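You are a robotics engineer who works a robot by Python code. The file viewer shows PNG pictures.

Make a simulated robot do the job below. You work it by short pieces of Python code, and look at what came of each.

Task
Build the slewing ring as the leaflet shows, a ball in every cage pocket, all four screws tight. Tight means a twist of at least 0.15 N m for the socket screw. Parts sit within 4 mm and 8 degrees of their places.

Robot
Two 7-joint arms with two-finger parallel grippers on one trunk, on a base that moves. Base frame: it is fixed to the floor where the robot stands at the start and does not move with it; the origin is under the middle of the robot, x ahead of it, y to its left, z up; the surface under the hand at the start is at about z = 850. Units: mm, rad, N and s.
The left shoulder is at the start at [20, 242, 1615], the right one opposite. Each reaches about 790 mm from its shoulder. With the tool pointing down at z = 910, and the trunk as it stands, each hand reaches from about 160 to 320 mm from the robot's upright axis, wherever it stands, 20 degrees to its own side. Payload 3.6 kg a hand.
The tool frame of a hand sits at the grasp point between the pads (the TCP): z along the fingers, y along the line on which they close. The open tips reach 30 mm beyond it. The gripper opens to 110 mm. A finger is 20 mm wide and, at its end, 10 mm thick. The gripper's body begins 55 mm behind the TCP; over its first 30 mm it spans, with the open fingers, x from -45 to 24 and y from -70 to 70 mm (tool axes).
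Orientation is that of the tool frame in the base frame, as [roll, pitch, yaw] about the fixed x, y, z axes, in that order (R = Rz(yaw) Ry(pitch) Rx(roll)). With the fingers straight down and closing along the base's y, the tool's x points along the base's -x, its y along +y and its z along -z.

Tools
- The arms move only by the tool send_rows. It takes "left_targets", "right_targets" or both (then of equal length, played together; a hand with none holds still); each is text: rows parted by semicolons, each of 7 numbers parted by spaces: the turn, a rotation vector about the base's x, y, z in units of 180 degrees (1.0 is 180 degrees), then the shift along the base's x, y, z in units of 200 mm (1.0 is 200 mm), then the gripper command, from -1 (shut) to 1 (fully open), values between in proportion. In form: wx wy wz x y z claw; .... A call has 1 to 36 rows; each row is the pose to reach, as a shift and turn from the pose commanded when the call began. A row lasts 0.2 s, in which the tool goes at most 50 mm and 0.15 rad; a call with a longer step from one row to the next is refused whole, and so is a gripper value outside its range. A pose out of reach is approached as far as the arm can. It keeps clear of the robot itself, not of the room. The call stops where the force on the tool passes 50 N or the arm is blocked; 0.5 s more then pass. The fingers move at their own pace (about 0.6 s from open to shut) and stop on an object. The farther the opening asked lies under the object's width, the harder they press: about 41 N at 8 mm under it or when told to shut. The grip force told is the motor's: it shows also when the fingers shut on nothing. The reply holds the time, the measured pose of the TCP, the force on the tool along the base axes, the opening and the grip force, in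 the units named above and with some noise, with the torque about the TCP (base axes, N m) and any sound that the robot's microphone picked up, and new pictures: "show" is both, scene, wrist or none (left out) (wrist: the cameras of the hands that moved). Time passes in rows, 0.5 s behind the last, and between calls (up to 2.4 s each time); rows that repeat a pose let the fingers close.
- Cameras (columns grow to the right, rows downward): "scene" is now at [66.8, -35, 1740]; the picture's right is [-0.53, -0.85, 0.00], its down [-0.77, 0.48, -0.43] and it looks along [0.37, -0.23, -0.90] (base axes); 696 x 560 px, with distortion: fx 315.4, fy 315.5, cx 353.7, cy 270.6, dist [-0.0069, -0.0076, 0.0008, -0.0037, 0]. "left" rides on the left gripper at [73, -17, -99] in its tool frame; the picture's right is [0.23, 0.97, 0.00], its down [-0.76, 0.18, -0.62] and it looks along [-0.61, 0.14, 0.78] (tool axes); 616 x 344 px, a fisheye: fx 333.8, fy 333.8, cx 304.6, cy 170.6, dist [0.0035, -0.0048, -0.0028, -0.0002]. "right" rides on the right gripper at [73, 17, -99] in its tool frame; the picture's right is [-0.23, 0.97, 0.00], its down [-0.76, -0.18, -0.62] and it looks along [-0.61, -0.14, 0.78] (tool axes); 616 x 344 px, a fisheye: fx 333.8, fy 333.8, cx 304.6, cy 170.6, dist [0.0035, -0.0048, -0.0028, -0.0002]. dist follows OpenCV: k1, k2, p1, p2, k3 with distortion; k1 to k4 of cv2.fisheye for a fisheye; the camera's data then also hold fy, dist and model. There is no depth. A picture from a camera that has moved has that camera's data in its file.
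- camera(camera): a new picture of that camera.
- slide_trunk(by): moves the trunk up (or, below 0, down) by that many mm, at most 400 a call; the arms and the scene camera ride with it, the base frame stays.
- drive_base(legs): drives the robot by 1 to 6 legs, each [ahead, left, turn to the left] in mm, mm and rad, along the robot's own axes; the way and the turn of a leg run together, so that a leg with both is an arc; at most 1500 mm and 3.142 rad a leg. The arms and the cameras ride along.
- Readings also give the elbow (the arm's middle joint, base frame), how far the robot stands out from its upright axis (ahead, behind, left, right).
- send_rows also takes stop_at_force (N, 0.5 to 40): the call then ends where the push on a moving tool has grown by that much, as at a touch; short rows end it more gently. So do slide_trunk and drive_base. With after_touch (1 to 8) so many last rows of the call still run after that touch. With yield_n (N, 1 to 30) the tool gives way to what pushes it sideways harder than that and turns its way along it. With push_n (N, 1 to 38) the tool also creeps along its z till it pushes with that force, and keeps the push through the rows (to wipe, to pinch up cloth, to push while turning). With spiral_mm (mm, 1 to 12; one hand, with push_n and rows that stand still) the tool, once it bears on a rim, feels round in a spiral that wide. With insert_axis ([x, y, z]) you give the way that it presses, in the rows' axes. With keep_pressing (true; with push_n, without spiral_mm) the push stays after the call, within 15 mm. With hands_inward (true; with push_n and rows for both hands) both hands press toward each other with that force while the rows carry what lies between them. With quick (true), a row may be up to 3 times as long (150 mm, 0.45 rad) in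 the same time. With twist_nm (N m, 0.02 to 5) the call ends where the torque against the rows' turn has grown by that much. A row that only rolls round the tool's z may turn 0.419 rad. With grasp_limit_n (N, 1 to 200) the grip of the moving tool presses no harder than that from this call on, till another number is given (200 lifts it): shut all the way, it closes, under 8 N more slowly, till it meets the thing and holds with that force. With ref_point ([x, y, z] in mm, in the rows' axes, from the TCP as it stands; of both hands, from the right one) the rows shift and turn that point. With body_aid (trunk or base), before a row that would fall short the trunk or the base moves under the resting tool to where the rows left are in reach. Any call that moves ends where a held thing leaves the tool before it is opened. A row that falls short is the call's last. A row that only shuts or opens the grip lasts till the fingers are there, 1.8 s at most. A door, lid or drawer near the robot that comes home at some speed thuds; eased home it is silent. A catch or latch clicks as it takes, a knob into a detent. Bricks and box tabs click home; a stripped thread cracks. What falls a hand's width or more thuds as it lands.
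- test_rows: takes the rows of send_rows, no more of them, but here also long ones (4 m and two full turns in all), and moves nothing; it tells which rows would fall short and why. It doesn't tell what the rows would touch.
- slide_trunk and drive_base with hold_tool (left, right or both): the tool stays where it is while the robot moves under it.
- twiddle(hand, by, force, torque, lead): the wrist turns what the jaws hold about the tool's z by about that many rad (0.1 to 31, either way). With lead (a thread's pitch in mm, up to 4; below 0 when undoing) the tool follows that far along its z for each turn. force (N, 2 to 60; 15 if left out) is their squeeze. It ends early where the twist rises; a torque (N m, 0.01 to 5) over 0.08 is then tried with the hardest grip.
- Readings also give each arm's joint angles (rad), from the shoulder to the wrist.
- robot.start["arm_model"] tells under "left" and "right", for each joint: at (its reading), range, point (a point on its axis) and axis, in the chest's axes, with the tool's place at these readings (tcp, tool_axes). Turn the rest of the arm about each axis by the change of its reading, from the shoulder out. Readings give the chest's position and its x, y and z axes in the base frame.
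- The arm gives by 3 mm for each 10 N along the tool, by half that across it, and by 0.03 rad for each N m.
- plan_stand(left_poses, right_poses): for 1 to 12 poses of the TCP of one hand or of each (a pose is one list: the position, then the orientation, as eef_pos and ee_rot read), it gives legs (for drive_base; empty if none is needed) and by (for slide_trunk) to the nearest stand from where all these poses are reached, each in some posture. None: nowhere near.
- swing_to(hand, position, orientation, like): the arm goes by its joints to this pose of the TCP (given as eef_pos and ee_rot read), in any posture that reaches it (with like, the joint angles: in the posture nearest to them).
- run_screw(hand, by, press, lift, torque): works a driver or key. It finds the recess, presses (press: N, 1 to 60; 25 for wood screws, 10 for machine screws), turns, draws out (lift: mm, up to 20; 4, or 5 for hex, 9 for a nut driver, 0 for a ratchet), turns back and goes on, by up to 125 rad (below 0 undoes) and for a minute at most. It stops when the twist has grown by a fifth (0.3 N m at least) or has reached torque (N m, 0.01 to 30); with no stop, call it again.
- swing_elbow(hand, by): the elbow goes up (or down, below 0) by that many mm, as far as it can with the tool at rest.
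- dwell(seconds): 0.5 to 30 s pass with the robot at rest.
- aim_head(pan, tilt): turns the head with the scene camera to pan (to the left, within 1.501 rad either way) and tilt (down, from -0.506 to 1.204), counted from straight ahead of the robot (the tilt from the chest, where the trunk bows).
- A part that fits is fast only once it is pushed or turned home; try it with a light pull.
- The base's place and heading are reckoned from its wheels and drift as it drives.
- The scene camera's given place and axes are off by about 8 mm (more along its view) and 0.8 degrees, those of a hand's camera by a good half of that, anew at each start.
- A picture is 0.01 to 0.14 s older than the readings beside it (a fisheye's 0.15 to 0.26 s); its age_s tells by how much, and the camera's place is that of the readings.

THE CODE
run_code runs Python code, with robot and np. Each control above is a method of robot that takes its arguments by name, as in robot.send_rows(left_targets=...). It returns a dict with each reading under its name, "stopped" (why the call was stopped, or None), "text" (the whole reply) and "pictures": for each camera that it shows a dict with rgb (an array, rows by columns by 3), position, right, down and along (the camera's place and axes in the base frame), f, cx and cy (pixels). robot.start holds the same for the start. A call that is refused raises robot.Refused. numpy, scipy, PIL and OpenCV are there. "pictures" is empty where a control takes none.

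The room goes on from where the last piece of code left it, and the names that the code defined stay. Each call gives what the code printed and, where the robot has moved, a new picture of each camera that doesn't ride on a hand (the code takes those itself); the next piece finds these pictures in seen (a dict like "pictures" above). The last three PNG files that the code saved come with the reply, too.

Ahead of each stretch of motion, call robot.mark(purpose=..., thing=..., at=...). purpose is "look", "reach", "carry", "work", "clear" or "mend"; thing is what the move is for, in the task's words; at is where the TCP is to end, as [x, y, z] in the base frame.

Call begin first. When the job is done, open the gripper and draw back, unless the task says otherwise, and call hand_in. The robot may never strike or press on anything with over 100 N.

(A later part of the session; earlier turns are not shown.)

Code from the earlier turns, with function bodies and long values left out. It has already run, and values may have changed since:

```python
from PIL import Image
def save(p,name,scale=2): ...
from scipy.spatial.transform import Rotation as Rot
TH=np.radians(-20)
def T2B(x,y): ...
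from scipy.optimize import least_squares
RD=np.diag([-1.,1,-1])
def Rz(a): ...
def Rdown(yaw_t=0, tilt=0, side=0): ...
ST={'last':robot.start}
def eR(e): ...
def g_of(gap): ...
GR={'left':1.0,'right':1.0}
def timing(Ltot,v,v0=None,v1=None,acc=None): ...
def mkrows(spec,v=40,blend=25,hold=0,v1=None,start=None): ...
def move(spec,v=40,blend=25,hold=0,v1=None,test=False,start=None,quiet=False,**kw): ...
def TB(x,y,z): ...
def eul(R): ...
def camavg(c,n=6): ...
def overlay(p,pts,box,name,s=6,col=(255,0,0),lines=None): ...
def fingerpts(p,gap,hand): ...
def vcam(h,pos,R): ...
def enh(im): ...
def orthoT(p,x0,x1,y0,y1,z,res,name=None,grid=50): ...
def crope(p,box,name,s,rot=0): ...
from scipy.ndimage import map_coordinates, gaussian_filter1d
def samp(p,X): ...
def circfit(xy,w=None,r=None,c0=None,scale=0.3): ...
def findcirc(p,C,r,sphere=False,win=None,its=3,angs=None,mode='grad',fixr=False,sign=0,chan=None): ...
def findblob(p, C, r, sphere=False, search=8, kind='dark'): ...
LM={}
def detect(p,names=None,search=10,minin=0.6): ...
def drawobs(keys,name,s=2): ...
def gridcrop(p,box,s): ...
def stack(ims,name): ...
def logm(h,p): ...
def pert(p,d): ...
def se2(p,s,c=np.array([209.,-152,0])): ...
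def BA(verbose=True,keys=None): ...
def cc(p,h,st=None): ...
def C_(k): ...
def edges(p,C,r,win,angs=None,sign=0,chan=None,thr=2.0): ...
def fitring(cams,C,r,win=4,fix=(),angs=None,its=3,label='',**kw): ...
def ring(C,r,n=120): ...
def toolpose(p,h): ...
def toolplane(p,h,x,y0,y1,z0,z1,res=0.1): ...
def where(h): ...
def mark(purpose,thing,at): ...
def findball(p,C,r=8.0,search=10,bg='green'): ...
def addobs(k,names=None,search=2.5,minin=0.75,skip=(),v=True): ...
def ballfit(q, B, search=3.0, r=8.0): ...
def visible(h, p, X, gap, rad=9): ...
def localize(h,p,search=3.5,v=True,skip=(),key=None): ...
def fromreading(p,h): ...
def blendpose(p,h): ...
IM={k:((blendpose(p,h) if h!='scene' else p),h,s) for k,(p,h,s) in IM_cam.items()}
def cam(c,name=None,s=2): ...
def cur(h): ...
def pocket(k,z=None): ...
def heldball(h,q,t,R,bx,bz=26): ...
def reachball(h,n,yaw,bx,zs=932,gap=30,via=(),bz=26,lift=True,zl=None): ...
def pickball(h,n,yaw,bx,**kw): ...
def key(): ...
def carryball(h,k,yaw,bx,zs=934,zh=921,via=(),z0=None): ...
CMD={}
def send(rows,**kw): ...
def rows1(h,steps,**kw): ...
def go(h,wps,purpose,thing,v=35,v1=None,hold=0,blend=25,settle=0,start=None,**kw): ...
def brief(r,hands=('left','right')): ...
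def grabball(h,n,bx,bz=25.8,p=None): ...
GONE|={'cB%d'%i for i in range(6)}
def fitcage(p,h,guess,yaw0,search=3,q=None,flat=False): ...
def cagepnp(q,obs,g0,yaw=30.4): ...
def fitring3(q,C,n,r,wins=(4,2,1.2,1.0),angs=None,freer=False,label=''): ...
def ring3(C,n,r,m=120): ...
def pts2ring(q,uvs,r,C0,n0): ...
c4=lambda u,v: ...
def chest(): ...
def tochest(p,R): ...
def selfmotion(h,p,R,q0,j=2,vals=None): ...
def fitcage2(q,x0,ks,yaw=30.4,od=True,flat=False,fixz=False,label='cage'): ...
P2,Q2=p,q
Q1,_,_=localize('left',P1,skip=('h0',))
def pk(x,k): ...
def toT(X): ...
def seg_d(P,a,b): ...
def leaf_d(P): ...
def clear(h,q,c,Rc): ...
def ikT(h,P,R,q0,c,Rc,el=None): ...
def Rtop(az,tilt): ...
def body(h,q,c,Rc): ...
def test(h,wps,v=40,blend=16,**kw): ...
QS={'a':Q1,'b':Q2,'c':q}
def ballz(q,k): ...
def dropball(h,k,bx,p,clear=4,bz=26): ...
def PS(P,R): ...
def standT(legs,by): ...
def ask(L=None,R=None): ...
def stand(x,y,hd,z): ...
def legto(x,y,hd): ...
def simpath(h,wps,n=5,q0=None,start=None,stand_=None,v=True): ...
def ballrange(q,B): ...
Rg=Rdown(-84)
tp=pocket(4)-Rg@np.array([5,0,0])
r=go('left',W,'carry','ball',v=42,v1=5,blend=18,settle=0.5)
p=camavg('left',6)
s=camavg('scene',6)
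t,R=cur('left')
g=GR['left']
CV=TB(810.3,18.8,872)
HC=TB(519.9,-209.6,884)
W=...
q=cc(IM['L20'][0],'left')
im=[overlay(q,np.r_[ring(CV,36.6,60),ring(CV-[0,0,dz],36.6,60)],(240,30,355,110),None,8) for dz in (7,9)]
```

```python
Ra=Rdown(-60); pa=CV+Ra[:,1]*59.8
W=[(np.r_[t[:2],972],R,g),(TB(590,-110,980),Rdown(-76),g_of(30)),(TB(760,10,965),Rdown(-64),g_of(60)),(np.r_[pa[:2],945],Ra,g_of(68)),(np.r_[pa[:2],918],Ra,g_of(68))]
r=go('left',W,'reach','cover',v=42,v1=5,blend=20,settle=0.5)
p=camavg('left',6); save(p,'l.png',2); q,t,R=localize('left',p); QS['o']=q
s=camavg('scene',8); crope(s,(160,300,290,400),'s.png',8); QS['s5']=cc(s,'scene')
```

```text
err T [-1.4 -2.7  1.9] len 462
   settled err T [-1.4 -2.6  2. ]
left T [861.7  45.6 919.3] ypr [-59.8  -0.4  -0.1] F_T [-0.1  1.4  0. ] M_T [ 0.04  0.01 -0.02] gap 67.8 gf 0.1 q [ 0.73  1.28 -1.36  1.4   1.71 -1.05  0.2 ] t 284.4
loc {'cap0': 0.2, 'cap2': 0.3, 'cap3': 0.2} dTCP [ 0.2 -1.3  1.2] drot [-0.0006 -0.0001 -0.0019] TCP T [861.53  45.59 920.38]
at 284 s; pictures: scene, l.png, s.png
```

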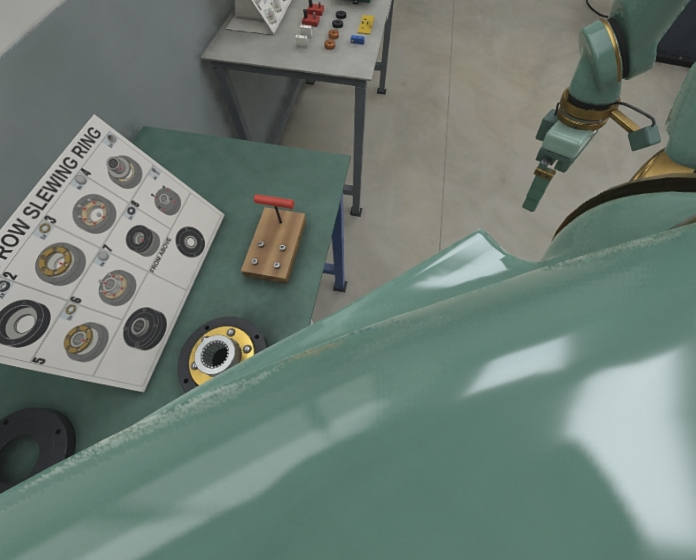

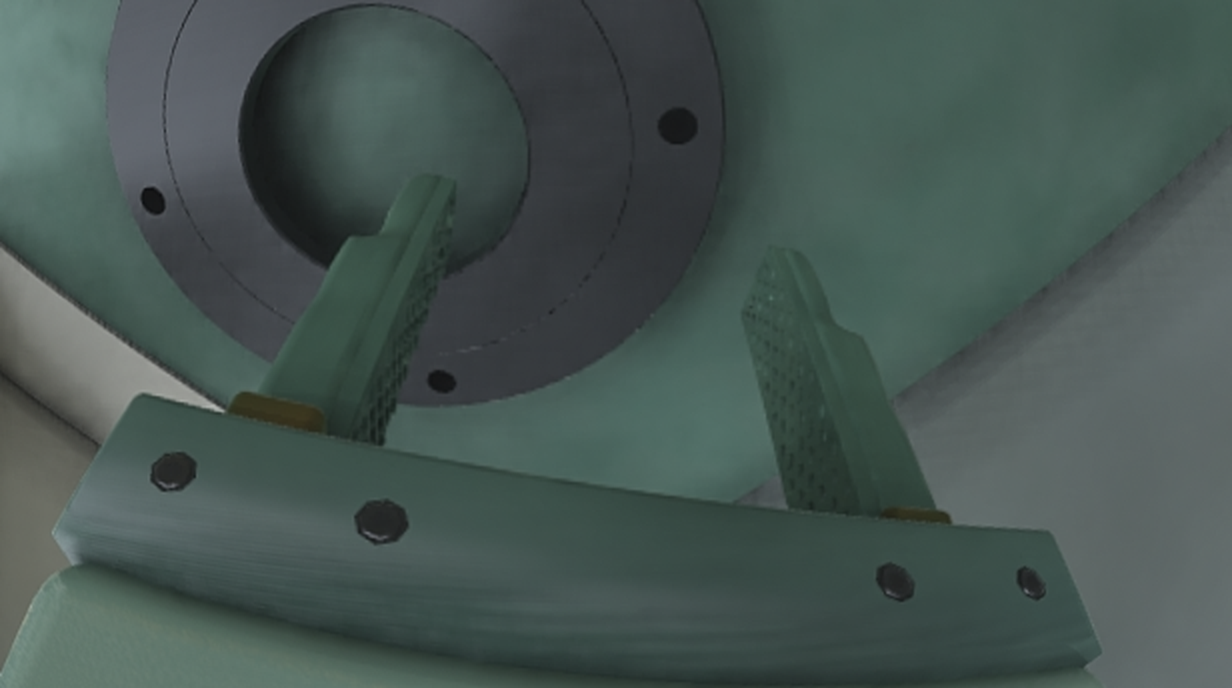

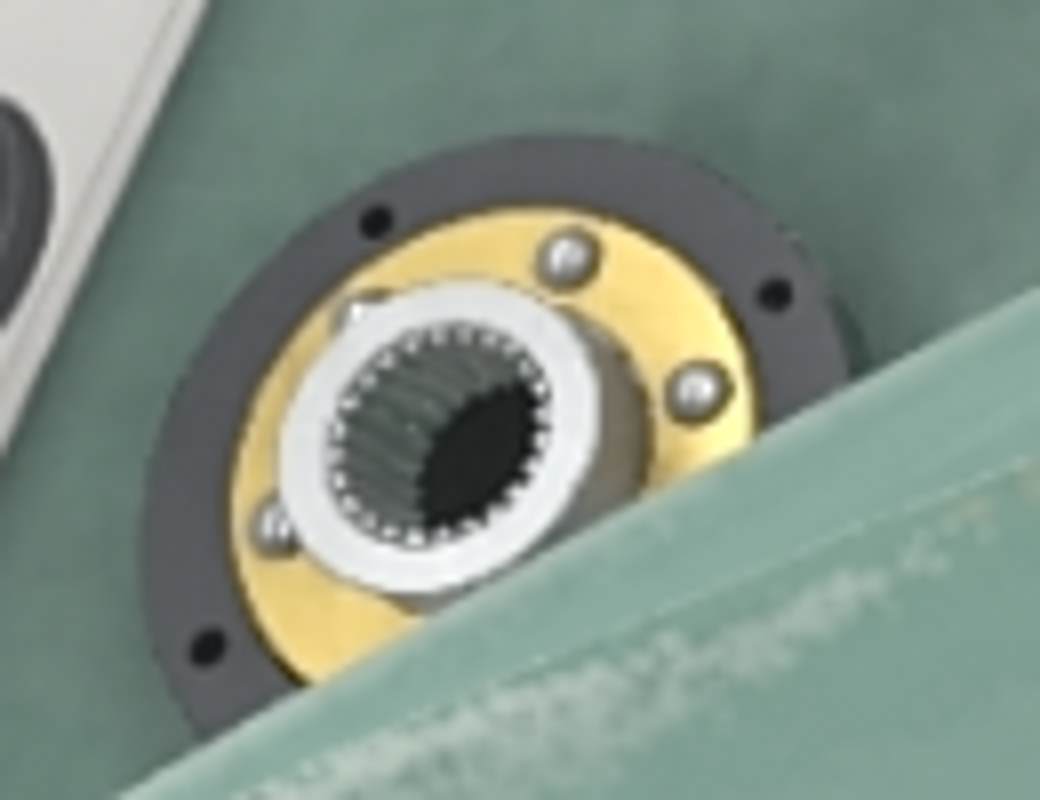

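```python
ab=fitring([q],CV,36.8,win=1.5,fix='z',label='bore'); ao=fitring([q],CV,83,win=2,fix='z',label='OD')
Hs=[]
for i in (0,2,3):
    o=findblob(q,LM['cap%d'%i][0],4.5,search=3); d=toT(o['C']-ab[:3]); print(i,np.round(toT(o['C']),2),'r %.2f'%o['r'],'R %.2f ang %.2f'%(np.hypot(*d[:2]),np.degrees(np.arctan2(d[1],d[0]))))
Hc=np.array([toT(LM['h%d'%i][0]) for i in range(4)]); hc=Hc.mean(0); print(hc,[round(np.degrees(np.arctan2(*(x-hc)[1::-1])),2) for x in Hc],[round(np.hypot(*(x-hc)[:2]),2) for x in Hc])
print('cover centre in tool',np.round(R.T@(ab[:3]-t),1)); print(ST['last']['left_mean force'])
```

```text
bore T [810.29  18.65] z 872.00 r 37.79 n 78 inl 0.82
OD T [810.36  18.64] z 872.00 r 82.00 n 55 inl 0.71
0 [858.31  72.   871.77] r 4.52 R 71.78 ang 48.01
2 [762.31 -35.05 871.74] r 4.45 R 72.01 ang -131.78
3 [863.76 -29.75 871.74] r 4.43 R 72.13 ang -42.15
[ 519.88290912 -209.66926102  883.98645999] [np.float64(45.49), np.float64(135.47), np.float64(-134.47), np.float64(-44.5)] [np.float64(71.86), np.float64(72.08), np.float64(71.89), np.float64(72.03)]
cover centre in tool [  2.7 -57.8  48.4]
[-0.16, -0.11, 0.52]
at 284 s; pictures: none, as the robot has not moved
```

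```python
d=ab[:3]-(t+R@[0,-59.35,22.5]); print(np.round(toT(d),1)); mark('reach','cover',t+d)
r=rows1('left',[(*(d*[0.6,0.6,0.25]),66),(*(d*[1,1,0.6]),63),(*(d*[1,1,0.88]),60),(*d,57)])
p=camavg('left',3); q,t,R=localize('left',p); b=R.T@(ab[:3]-t); print('cover centre in tool',np.round(b,1))
e=R@(b-[0,-59.35,22.5]); e=e*(np.abs(e)>0.9)
r=rows1('left',[(*e,52),(*e,37)],grasp_limit_n=200)
p=camavg('left',3); save(p,'a.png',2)
```

```text
[  0.1   2.9 -26. ]
   err T [-1.5 -0.   2. ] len 26
left T [861.7  51.  893.3] ypr [-59.8  -0.3  -0.2] F_T [ 0.1 -0.4  0.2] M_T [ 0.04 -0.03 -0.01] gap 57.2 gf 0.0 q [ 0.69  1.22 -1.37  1.3   1.71 -1.    0.14] t 285.6
loc {'cap0': 0.2, 'cap2': 0.1} dTCP [ 1.65 -1.93  1.86] drot [-0.0011 -0.0012 -0.0022] TCP T [862.78  50.14 894.94]
cover centre in tool [ -0.8 -61.1  23.2]
   err T [-1.6  0.8  2. ] len 2
left T [860.4  50.2 893.3] ypr [-60.3  -0.3  -0.3] F_T [0.2 1.1 0.8] M_T [ 0.02  0.04 -0.28] gap 46.3 gf 37.5 q [ 0.69  1.22 -1.37  1.3   1.7  -1.    0.14] t 286.3
at 286 s; pictures: scene, a.png
```

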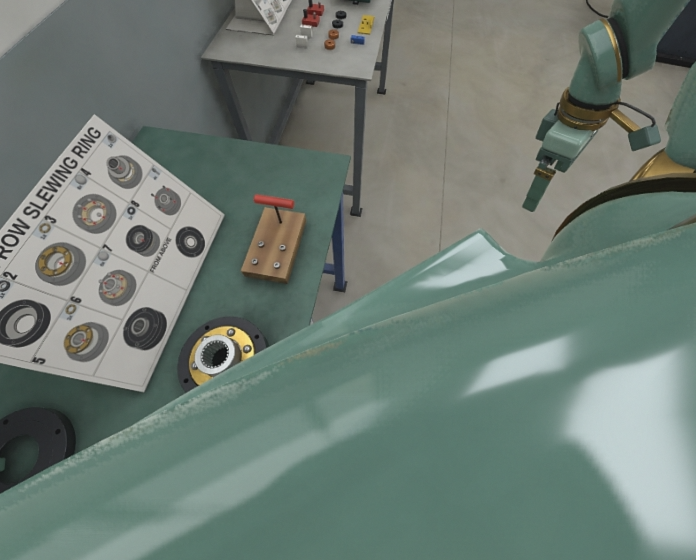

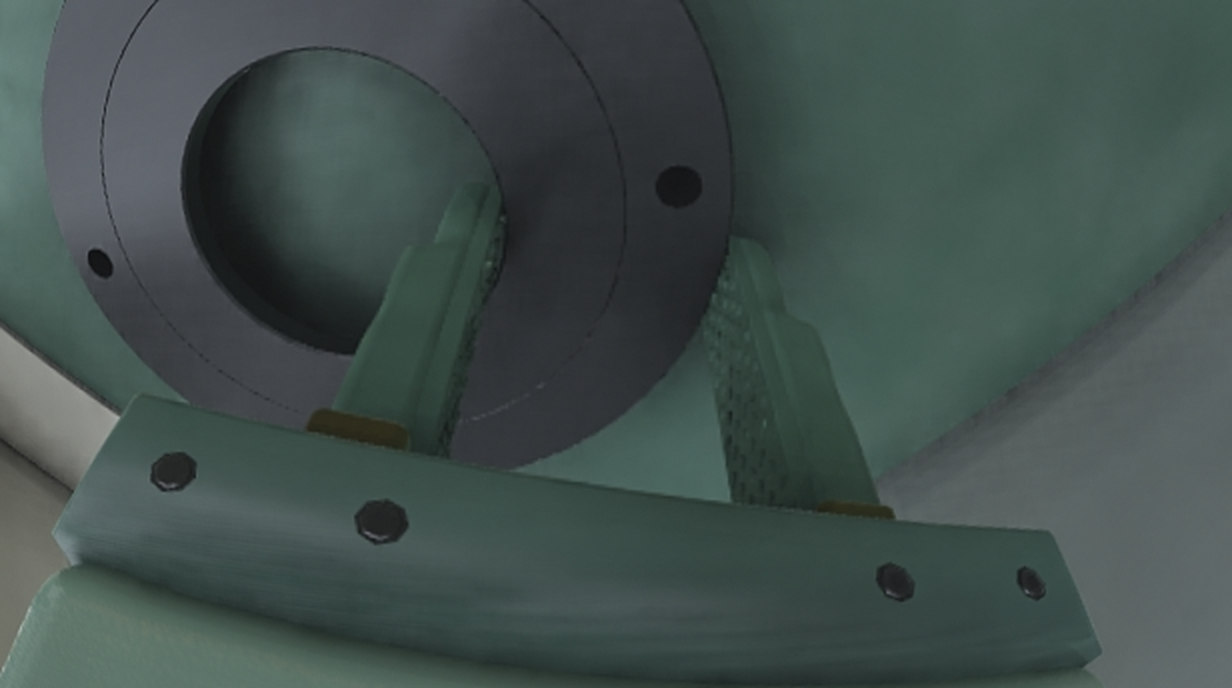

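```python
def fitcover(q,x0,holes=(0,2,3),rg=None,label='cover',wins=(2.5,1.2,0.8),tool=None,gap=46.3,rings=True,flat=False):
    # x=[centre of top face (base), rotvec from level at hole yaw 45.5]; uses hole rims, bore chamfer line and the groove line
    x=np.array(x0,float); rg=rg or RGROOVE
    for win in wins:
        Q=Rot.from_rotvec(x[3:]).as_matrix(); E=[]
        items=[(72*np.array([np.cos(TH+np.radians(45.5+90*k)),np.sin(TH+np.radians(45.5+90*k)),0]),4.47,32,'step') for k in holes]
        if rings: items+=[(np.zeros(3),rg,160,'line')]
        for c,r,n,kind in items:
            D=ring([0,0,0],1,n); tt=np.linspace(-win,win,31)+r; PP=(c+D[:,None]*tt[None,:,None])@Q.T+x[:3]
            v,ok=samp(q,PP.reshape(-1,3)); v=v.reshape(n,31,3).mean(2); ok=ok.reshape(n,31).all(1); sg=0.2/(tt[1]-tt[0])
            if tool is not None: ok&=np.array([visible('left',tool,X,gap,2) for X in PP[:,15]])
            G=gaussian_filter1d(v,sg,axis=1,order=1,mode='nearest') if kind=='step' else np.abs(v-np.median(v,axis=1,keepdims=True))
            j=G.argmax(1); ok&=(j>1)&(j<29)&(G.max(1)>(0.4 if kind=='step' else 4))
            d=PP[np.arange(n),j][ok]-q['position']; E.append((c,r,d/np.linalg.norm(d,axis=1,keepdims=True),1 if kind=='step' else 0.6))
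        def f(y):
            Q=Rot.from_rotvec(y[3:]).as_matrix(); o=[]
            for c,r,d,w in E:
                n=Q[:,2]; X=q['position']+d*(((y[:3]-q['position'])@n)/(d@n))[:,None]; o.append(w*(np.linalg.norm((X-y[:3])@Q-c,axis=1)-r))
            return np.r_[np.concatenate(o),y[3:5]*(3000 if flat else 0.5)]
        s=least_squares(f,x,loss='cauchy',f_scale=0.2,x_scale=[1,1,1,.02,.02,.02]); x=s.x
    print(label,'T',np.round(toT(x[:3]),2),'rot',np.round(np.degrees(toT(x[3:])),2),'n',[len(e[2]) for e in E],'inl %.2f'%(np.abs(s.fun)<0.25).mean()); return x
def showcover(q,x,name='o.png',box=(0,0,400,260),s=3):
    Q=Rot.from_rotvec(x[3:]).as_matrix(); P=[ring(72*np.array([np.cos(TH+np.radians(45.5+90*k)),np.sin(TH+np.radians(45.5+90*k)),0]),4.5,12) for k in range(4)]+[ring([0,0,0],r,70) for r in (37.8,RGROOVE,82)]
    pe=dict(q); pe['rgb']=enh(q['rgb']); overlay(pe,np.concatenate(P)@Q.T+x[:3],box,name,s)
# groove radius from the hover picture
qo=QS['o']; rs=np.arange(59,64,0.05); prof=[np.nanmean(np.where(*(lambda v,ok:(ok,v.mean(1),np.nan))(*samp(qo,ring(np.r_[ab[:2],871.75],r_,360)[150:230])))) for r_ in rs]; RGROOVE=float(rs[np.argmin(prof)]); print('groove',RGROOVE)
x0=np.r_[ab[:2],871.75,0,0,np.radians(2.53)]; xc=fitcover(qo,x0)
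q=cc(p,'left'); t,R=toolpose(p,'left'); xg=fitcover(q,x0,holes=(0,2),tool=p,flat=True); print('in tool',np.round(R.T@(xg[:3]-t),1))
mark('carry','cover',HC+R[:,1]*59.3+[0,0,70])
r=rows1('left',[(0,0,3,35),(0,0,8,35),(0,0,14,35)]); r=robot.dwell(seconds=0.5); ST['last']=r; brief(r,['left']); print(r['left_mean force'])
p=camavg('left',4); q=cc(p,'left'); t,R=toolpose(p,'left'); save(p,'l.png',2)
```

```text
groove 61.29999999999987
cover T [810.24  18.36 871.67] rot [ 0.01 -0.18  2.63] n [32, 32, 32, 19] inl 0.88
cover T [809.86  20.83 871.48] rot [ 0.   -0.    2.61] n [32, 32, 39] inl 0.95
in tool [ -1.1 -59.2  21.8]
   err T [-1.1  2.5 -6.4] len 14
left T [861.   51.9 898.9] ypr [-60.   -0.1   0.8] F_T [ -2.4   0.2 -15.9] M_T [ 0.24 -0.2  -0.12] gap 46.5 gf 37.4 q [ 0.7   1.24 -1.37  1.35  1.67 -1.01  0.19] t 287.2
left T [861.8  50.5 898.9] ypr [-60.   -0.1   0.7] F_T [ -2.6  -0.3 -16.5] M_T [ 0.34 -0.41 -0.06] gap 46.6 gf 37.8 q [ 0.7   1.24 -1.37  1.35  1.68 -1.01  0.19] t 287.7
[-1.68, 0.5, -17.12]
at 288 s; pictures: scene, l.png
```

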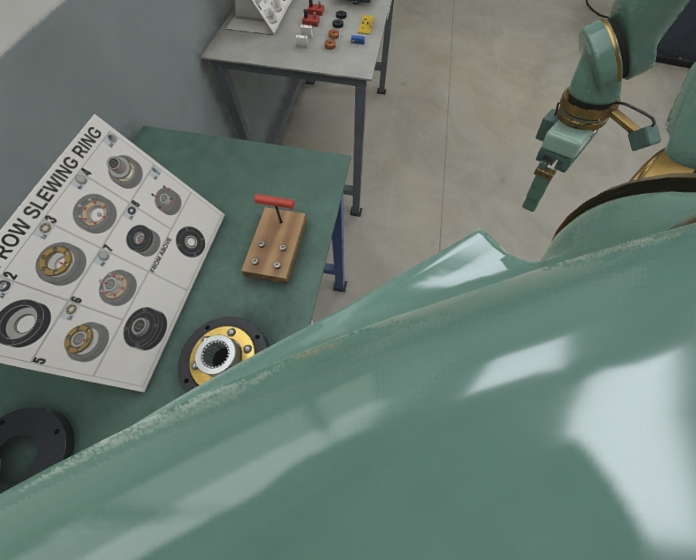

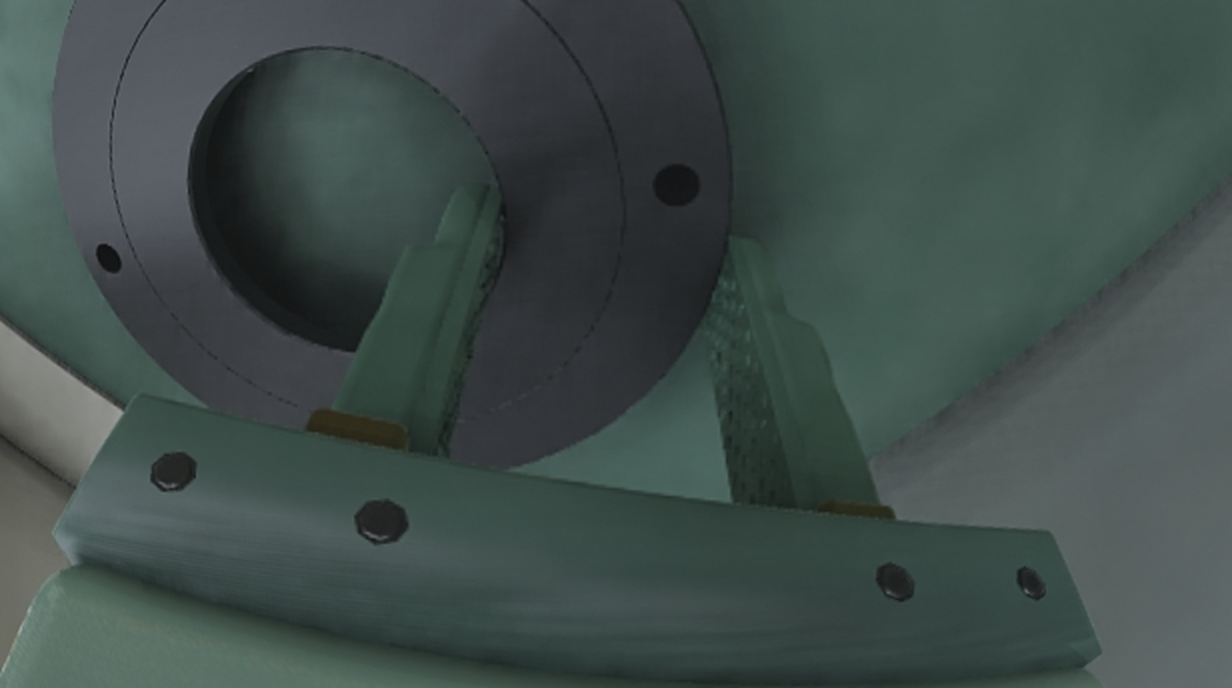

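```python
xs=fitcover(q,np.r_[xg[:3]+[0,0,2.5],*(R[:,0]*-0.035)[:2],xg[5]],holes=(0,2),tool=p,wins=(3,2,1.2,0.8)); showcover(q,xs)
Qs=Rot.from_rotvec(xs[3:]).as_matrix(); n=R.T@Qs[:,2]; c_=R.T@(xs[:3]-t); print('centre in tool',np.round(c_,2),'normal',np.round(n,3))
for y in (-23,23): print('top z in tool at y',y,round(c_[2]-(n[0]*(0-c_[0])+n[1]*(y-c_[1]))/n[2],2))
crope(p,(200,80,420,180),'a.png',6)
```

```text
cover T [811.57  20.48 874.88] rot [ 1.01 -2.57  3.38] n [32, 32, 40] inl 0.94
centre in tool [ -1.44 -59.4   23.69] normal [ 0.003 -0.035 -0.999]
top z in tool at y -23 22.43
top z in tool at y 23 20.82
at 288 s; pictures: o.png, a.png
```

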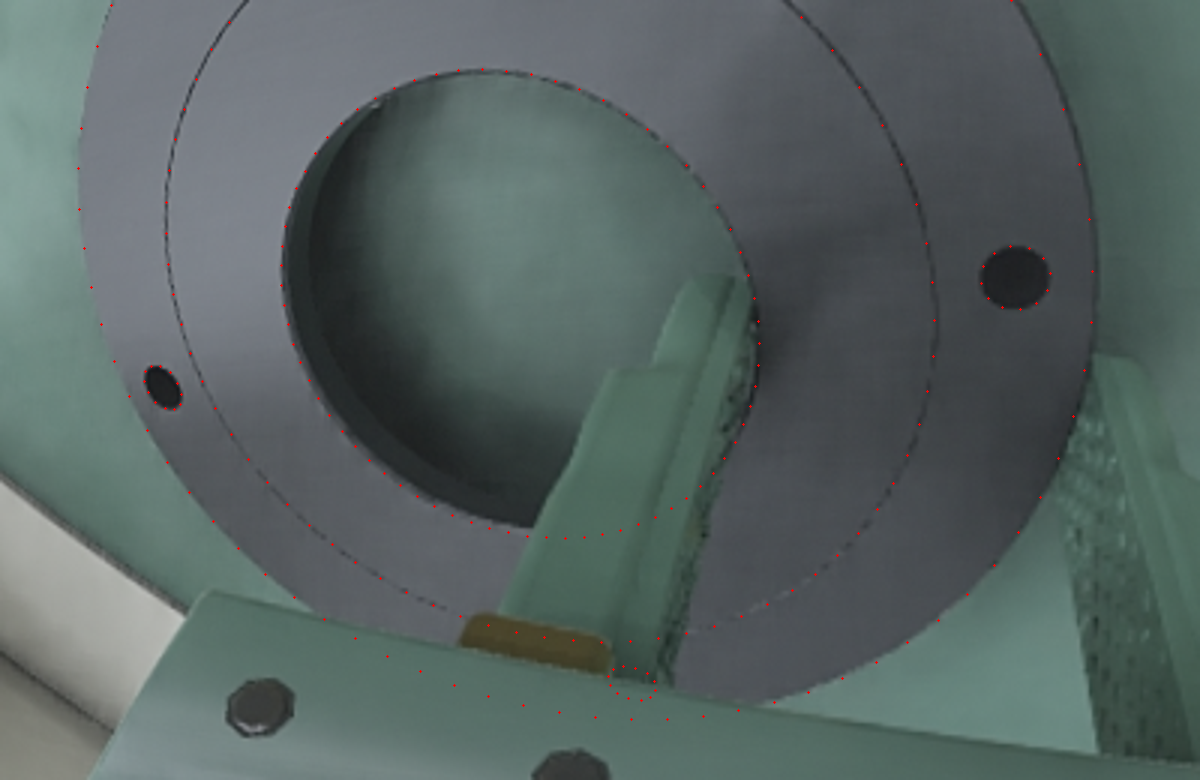

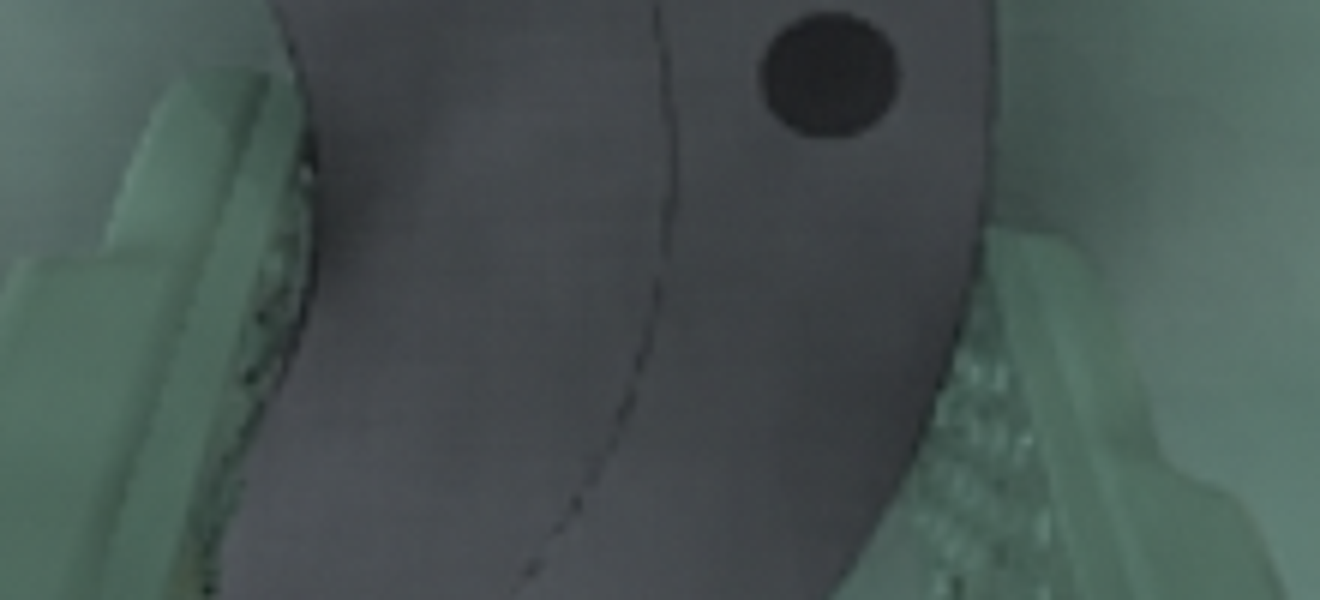

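```python
mark('mend','cover',CV+[0,0,19])
r=rows1('left',[(0,0,-5,35),(0,0,-10,35),(0,0,-13.5,35)]); r=rows1('left',[(0,0,0,58)])
p=camavg('left',3); q=cc(p,'left'); t,R=toolpose(p,'left'); xg=fitcover(q,np.r_[xg[:3],0,0,xg[5]],holes=(0,2),tool=p,gap=58,flat=True,wins=(3,2,1.2,0.8))
C=xg[:3]; Ra=Rdown(-60); print(np.round(R.T@(C-t),1))
W=[(t+[0,0,20],Ra,g_of(58)),(np.r_[C[:2],t[2]+20],Ra,g_of(38)),(C+[0,0,19.5],Ra,g_of(38))]
r=go('left',W,'mend','cover',v=22,v1=4,blend=7,settle=0.5)
p=camavg('left',3); q=cc(p,'left'); t,R=toolpose(p,'left'); xg=fitcover(q,xg,holes=(0,2),tool=p,gap=38,flat=True,wins=(3,2,1.2,0.8)); print(np.round(R.T@(xg[:3]-t),1)); save(p,'l.png',2)
```

```text
err T [1.9 3.7 2.2] len 14
left T [863.9  53.1 894. ] ypr [-59.9  -0.2  -0.3] F_T [-1.5  6.5  1.8] M_T [-0.14  0.32 -0.2 ] gap 46.5 gf 37.2 q [ 0.69  1.22 -1.36  1.29  1.72 -1.    0.13] t 288.6
   err T [1.7 1.4 3. ] len 0
left T [863.7  50.8 894.8] ypr [-59.8  -0.2  -0.3] F_T [0.9 0.  0.3] M_T [ 0.02  0.01 -0.02] gap 58.5 gf 0.0 q [ 0.69  1.22 -1.36  1.3   1.71 -1.    0.14] t 289.7
cover T [811.54  21.76 872.07] rot [ 0.   -0.    3.32] n [32, 32, 41] inl 0.94
[  1.  -59.6  23.1]
   err T [-0.9 -1.5  0.2] len 60
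   settled err T [-1.  -1.5  0.2]
left T [809.   18.7 888.6] ypr [-59.9   0.    0.2] F_T [-0.2  0.2  0. ] M_T [ 0.05 -0.   -0.02] gap 38.1 gf 0.0 q [ 0.67  1.22 -1.39  1.52  1.52 -1.02  0.44] t 292.0
cover T [812.07  21.51 871.6 ] rot [ 0.   -0.    3.28] n [32, 32, 49] inl 0.90
[ 0.7  4.2 17.6]
at 292 s; pictures: scene, l.png
```

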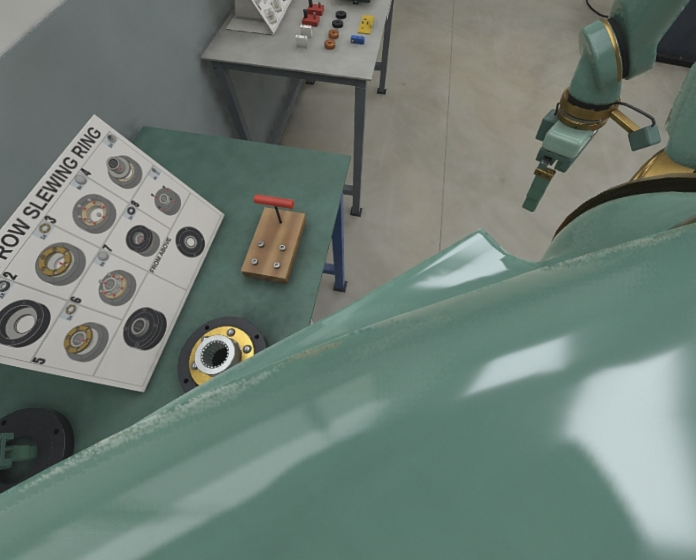

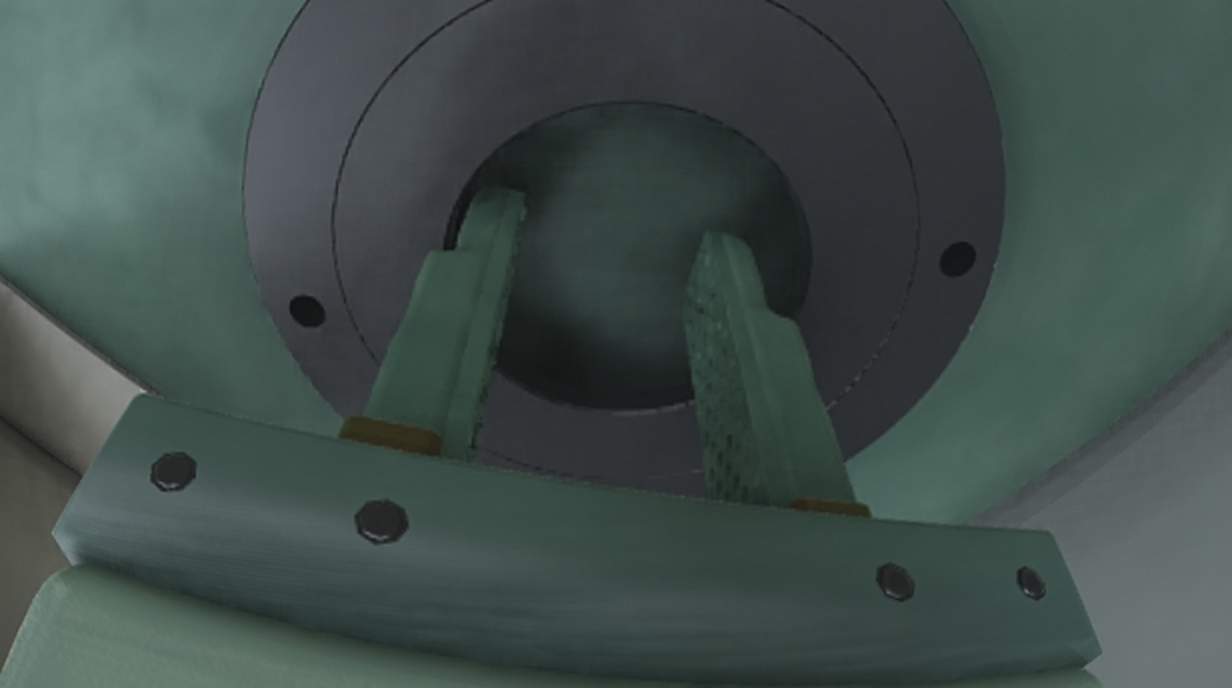

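```python
d=R@np.array([0.7,4.0,-0.8]); mark('reach','cover',t+d)
r=rows1('left',[(*d,42),(*d,49),(*d,61)])
p=camavg('left',3); q=cc(p,'left'); t,R=toolpose(p,'left'); xg=fitcover(q,xg,holes=(0,2),tool=p,gap=51,flat=True,wins=(3,2,1.2,0.8)); print(np.round(R.T@(xg[:3]-t),1))
if r['left_grasp_force']>20 or r['left_grasp_force']<-20:
    mark('carry','cover',HC+[0,0,70])
    r=rows1('left',[(0,0,4,61),(0,0,10,61),(0,0,16,61)]); r=robot.dwell(seconds=0.5); ST['last']=r; brief(r,['left']); print(r['left_mean force'])
    p=camavg('left',4); q=cc(p,'left'); t,R=toolpose(p,'left'); xs=fitcover(q,xg+[0,0,6,0,0,0],holes=(0,2),tool=p,gap=51,wins=(3,2,1.2,0.8)); print(np.round(R.T@(xs[:3]-t),1))
save(p,'l.png',2)
```

```text
err T [-1.4 -2.5  1.5] len 4
left T [811.7  20.3 890.7] ypr [-59.7   0.1  -0.1] F_T [-0.8 -0.4 -1.5] M_T [-0.07  0.09  0.1 ] gap 51.9 gf 0.1 q [ 0.67  1.23 -1.38  1.51  1.54 -1.01  0.42] t 297.4
cover T [811.64  21.39 871.86] rot [0.   0.   3.31] n [32, 32, 53] inl 0.92
[-0.1  0.1 18.6]
at 298 s; pictures: scene, l.png
```

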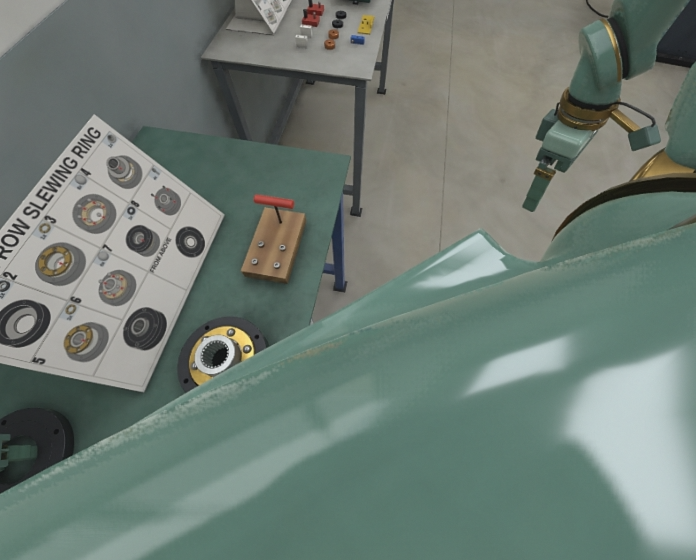

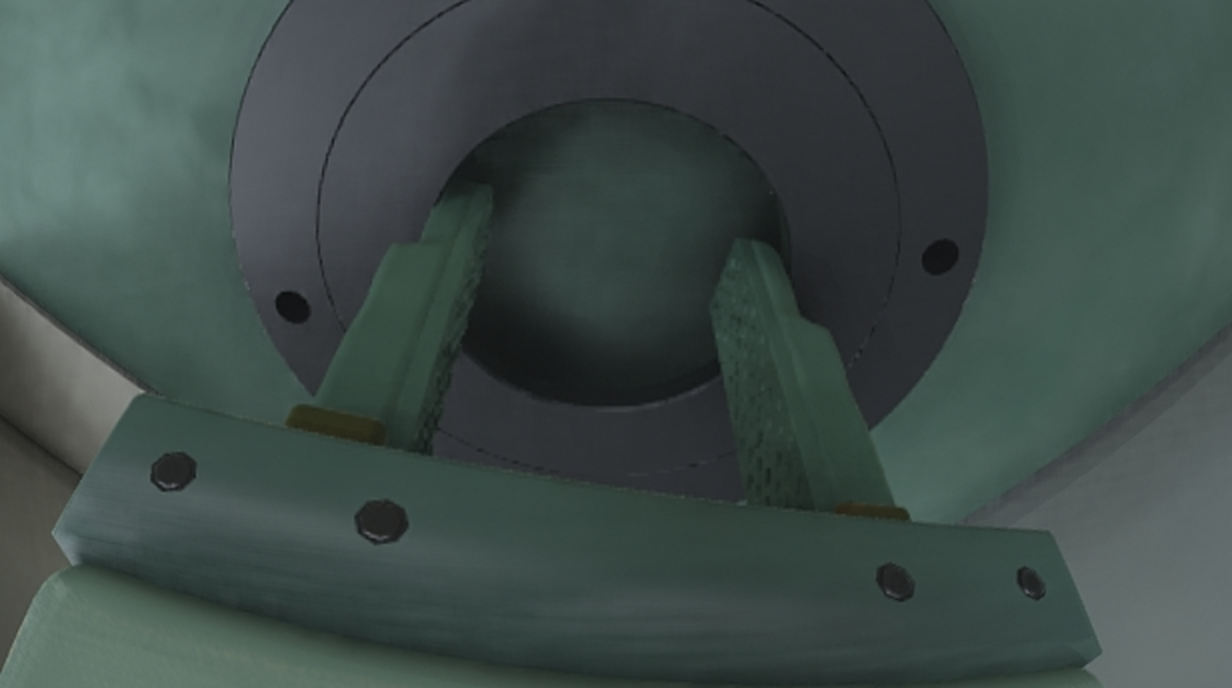

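```python
mark('carry','cover',HC+[0,0,70])
r=rows1('left',[(0,0,4,62),(0,0,10,62),(0,0,17,62)]); print(r['left_wrist_force'])
p=camavg('left',2); q=cc(p,'left'); t,R=toolpose(p,'left'); xs=fitcover(q,np.r_[t+R@[0,0,19],0,0,xg[5]],holes=(0,2),tool=p,gap=52,wins=(3,2,1.2,0.8)); print(np.round(R.T@(xs[:3]-t),1))
r=robot.dwell(seconds=1.0); ST['last']=r; brief(r,['left']); print(r['left_mean force'])
p=camavg('left',4); q=cc(p,'left'); t,R=toolpose(p,'left'); xs=fitcover(q,xs,holes=(0,2),tool=p,gap=52,wins=(3,2,1.2,0.8)); print(np.round(R.T@(xs[:3]-t),1))
save(p,'l.png',2)
```

```text
err T [ 0.7 -1.4 -6.6] len 17
left T [813.8  21.4 899.6] ypr [-60.2   0.4  -0.1] F_T [  0.5   0.6 -21.4] M_T [-0.01 -0.04  0.03] gap 51.9 gf 0.0 q [ 0.68  1.25 -1.38  1.54  1.55 -1.04  0.42] t 299.1
[0.7, 0.4, -21.4]
cover T [814.11  22.13 880.71] rot [0.35 0.43 2.8 ] n [32, 32, 49] inl 0.96
[-0.1  0.1 18.6]
left T [814.2  21.1 899.4] ypr [-60.2   0.3  -0.2] F_T [  1.    0.7 -22.1] M_T [-0.04 -0.01 -0.02] gap 51.9 gf 0.2 q [ 0.68  1.25 -1.38  1.54  1.55 -1.04  0.42] t 301.5
[0.1, -0.16, -21.53]
cover T [814.28  21.78 880.63] rot [0.07 0.3  2.8 ] n [32, 32, 52] inl 0.96
[-0.1  0.2 18.6]
at 302 s; pictures: scene, l.png
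```

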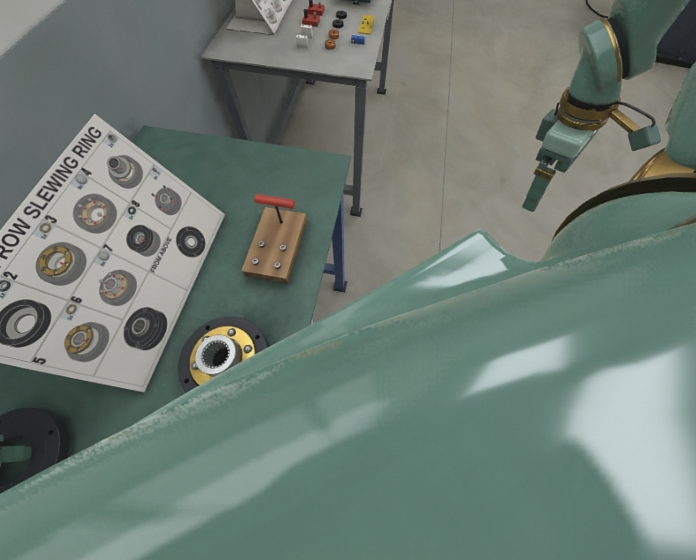

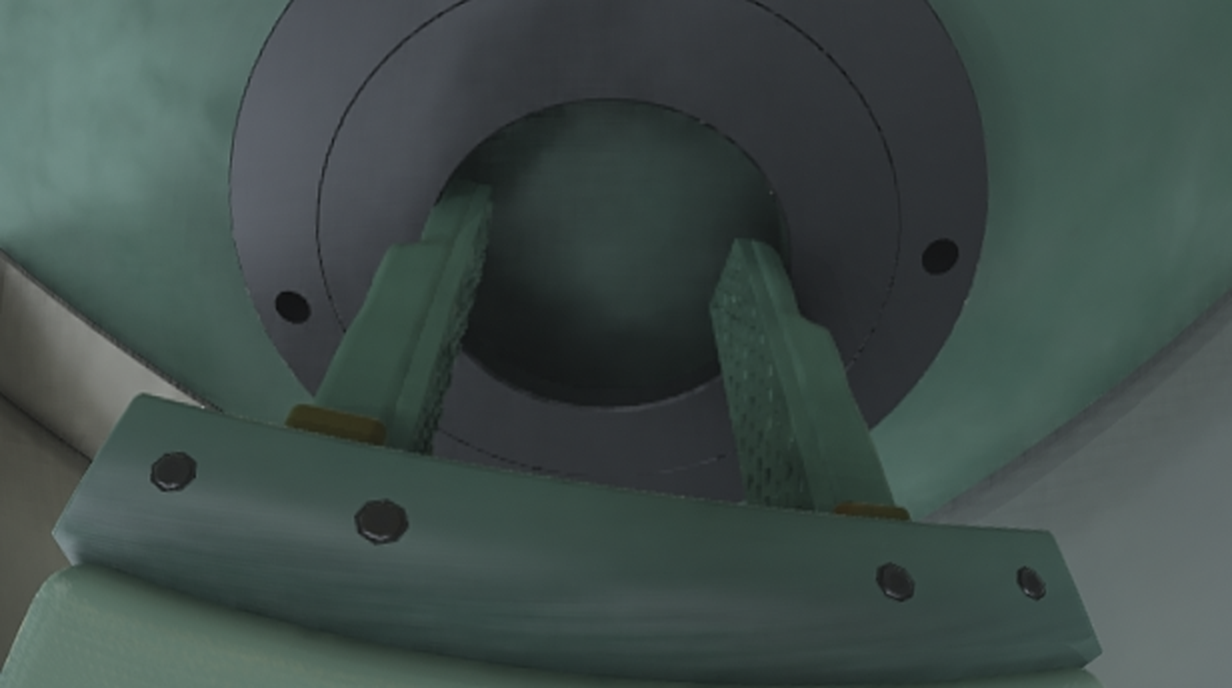

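```python
Qs=Rot.from_rotvec(xs[3:]).as_matrix(); RinH=R.T@Qs; cinH=R.T@(xs[:3]-t)   # cover in the tool frame
NK=TB(519.95,-209.3,924.2); Rb=RinH.T; g=GR['left']
print(np.round(Rot.from_matrix(Rz(-TH)@Rb@RD.T).as_euler('ZYX',degrees=True),2))
W=[(TB(790,20,915),Rdown(-60.5),g),(TB(670,15,922),Rdown(-61),g),(TB(590,-20,955),Rdown(-62),g),(TB(540,-85,980),Rb,g),(np.r_[NK[:2],980],Rb,g),(np.r_[NK[:2],972],Rb,g)]
r=go('left',W,'carry','cover',v=24,v1=4,blend=20,settle=0.6); print(r['left_mean force'])
p=camavg('left',6); save(p,'l.png',2); q,t,R=localize('left',p,skip=('h0','h1','h2','h3','cap0','cap1','cap2','cap3'))
GONE|={'cap0','cap1','cap2','cap3','h0','h1','h2','h3'}
xs=fitcover(q,np.r_[t+R@cinH,Rot.from_matrix(R@RinH).as_rotvec()],holes=(0,2),tool=p,gap=52); print(np.round(R.T@(xs[:3]-t),1))
```

```text
[-6.3e+01  2.0e-02  3.0e-02]
   err T [-0.  -0.7 -5.2] len 381
   settled err T [-0.1 -0.5 -5.3]
left T [ 518.8 -208.8  973.7] ypr [-62.7  -0.3   0.4] F_T [ -0.4  -0.3 -21.9] M_T [-0.01 -0.    0.  ] gap 51.9 gf 0.1 q [ 0.82  0.57 -1.46  2.04  1.46 -1.92  1.79] t 310.1
[0.05, -0.11, -21.79]
no landmarks
cover T [ 518.97 -208.35  954.74] rot [0.39 0.15 0.29] n [32, 32, 53] inl 0.97
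[-0.   0.2 18.8]
at 311 s; pictures: scene, l.png
```

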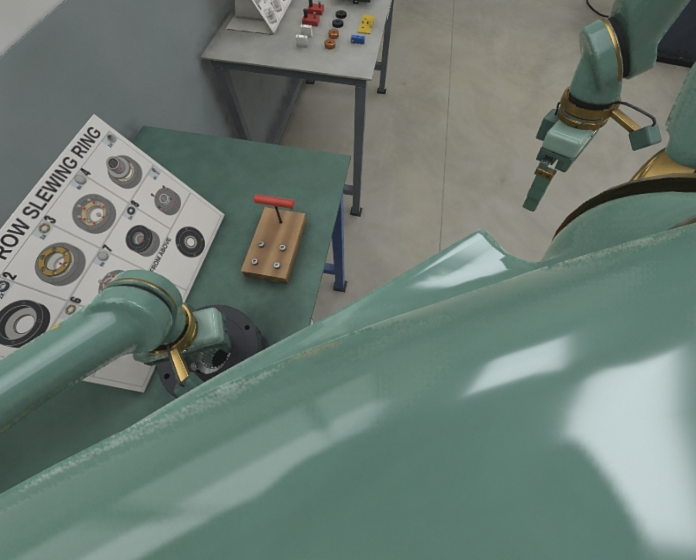

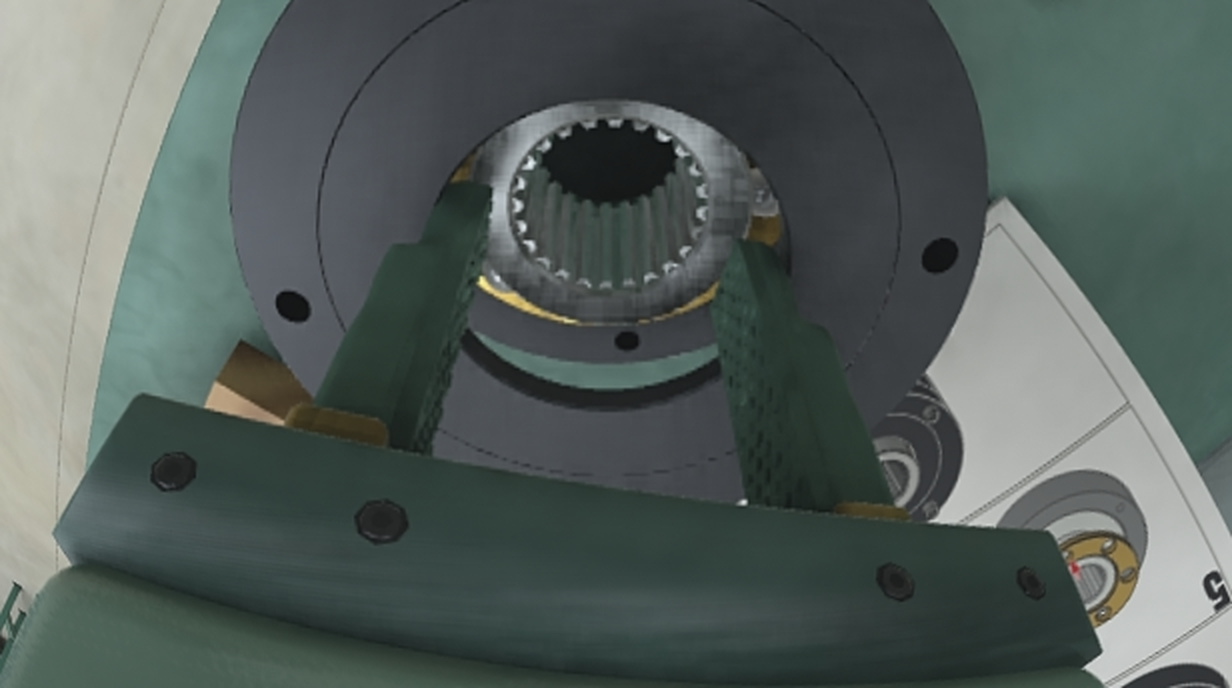

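```python
ai=fitring([Q1,Q2],NK,24.5,win=1.2,label='inner',sign=1) if False else None
def innerfit(q,C,r,fixr=True,win=(1.6,0.9,0.7),fixz=False,angs=None):
    C=np.array(C,float); A=np.radians(np.arange(0,360,3)); D=np.stack([np.cos(A),np.sin(A),0*A],1)
    for w in win:
        tt=np.linspace(-w,w,31)+r; v,ok=samp(q,(C+D[:,None]*tt[None,:,None]).reshape(-1,3)); v=v.reshape(len(A),31,3).mean(2); ok=ok.reshape(len(A),31).all(1)
        G=gaussian_filter1d(v,0.2/(tt[1]-tt[0]),axis=1,order=1,mode='nearest'); j=G.argmax(1); ok&=(j>1)&(j<29)&(G.max(1)>0.5)
        d=(C+D*tt[j][:,None])[ok]-q['position']
        def f(x):
            X=q['position']+d*((x[2]-q['position'][2])/d[:,2])[:,None]; return np.r_[np.linalg.norm(X[:,:2]-x[:2],axis=1)-x[3],(x[3]-r)*(100 if fixr else 0),(x[2]-C[2])*(100 if fixz or not fixr else 0)]
        s=least_squares(f,np.r_[C,r],loss='cauchy',f_scale=0.2); C=s.x[:3]; r=s.x[3]
    print('inner T',np.round(toT(C),2),'r %.2f'%r,'n',len(d),'inl %.2f'%(np.abs(s.fun)<0.25).mean()); return C,r
for qq in (Q1,Q2,QS['f'],QS['m']): innerfit(qq,NK,24.3,fixr=False)
```

```text
inner T [ 519.94 -209.28  924.2 ] r 25.05 n 97 inl 0.83
inner T [ 519.82 -209.04  924.2 ] r 24.97 n 104 inl 0.88
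inner T [ 519.98 -208.67  924.2 ] r 25.02 n 78 inl 0.72
inner T [ 519.09 -208.34  924.2 ] r 24.48 n 58 inl 0.65
at 311 s; pictures: none, as the robot has not moved
```

```python
def seeneck(p):
    q=cc(p,'left'); t,R=toolpose(p,'left')
    C,_=innerfit(q,NK,25.0,win=(2.0,1.0,0.7)); C2,_=innerfit(q,np.r_[C[:2],924.2],25.0,fixz=True,win=(1.5,0.8))
    xs=fitcover(q,np.r_[t+R@cinH,Rot.from_matrix(R@RinH).as_rotvec()],holes=(0,2),tool=p,gap=52)
    o=findblob(q,LM['h3'][0],4.5,search=3)
    if o: print('h3 seen',np.round(toT(o['C']),2),'map',np.round(toT(LM['h3'][0]),2),'r %.2f inl %.2f'%(o['r'],o['inl']))
    print('neck - cover',np.round(toT(C-xs[:3]),2),np.round(toT(C2-xs[:3]),2))
    pe=dict(q); overlay(pe,np.r_[ring(C,25,60),ring(C,34.2,80)],(220,40,400,210),'o.png',5)
    return q,t,R,C,C2,xs
q,t,R,C,C2,xs=seeneck(p)
```

```text
inner T [ 519.91 -208.74  924.48] r 25.00 n 78 inl 0.88
inner T [ 519.96 -208.86  924.2 ] r 25.00 n 79 inl 0.80
cover T [ 518.97 -208.35  954.74] rot [0.39 0.15 0.29] n [32, 32, 53] inl 0.97
h3 seen [ 571.39 -259.78  883.99] map [ 571.26 -260.16  883.99] r 4.38 inl 1.00
neck - cover [  0.94  -0.39 -30.26] [  1.    -0.5  -30.54]
at 311 s; pictures: o.png
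```

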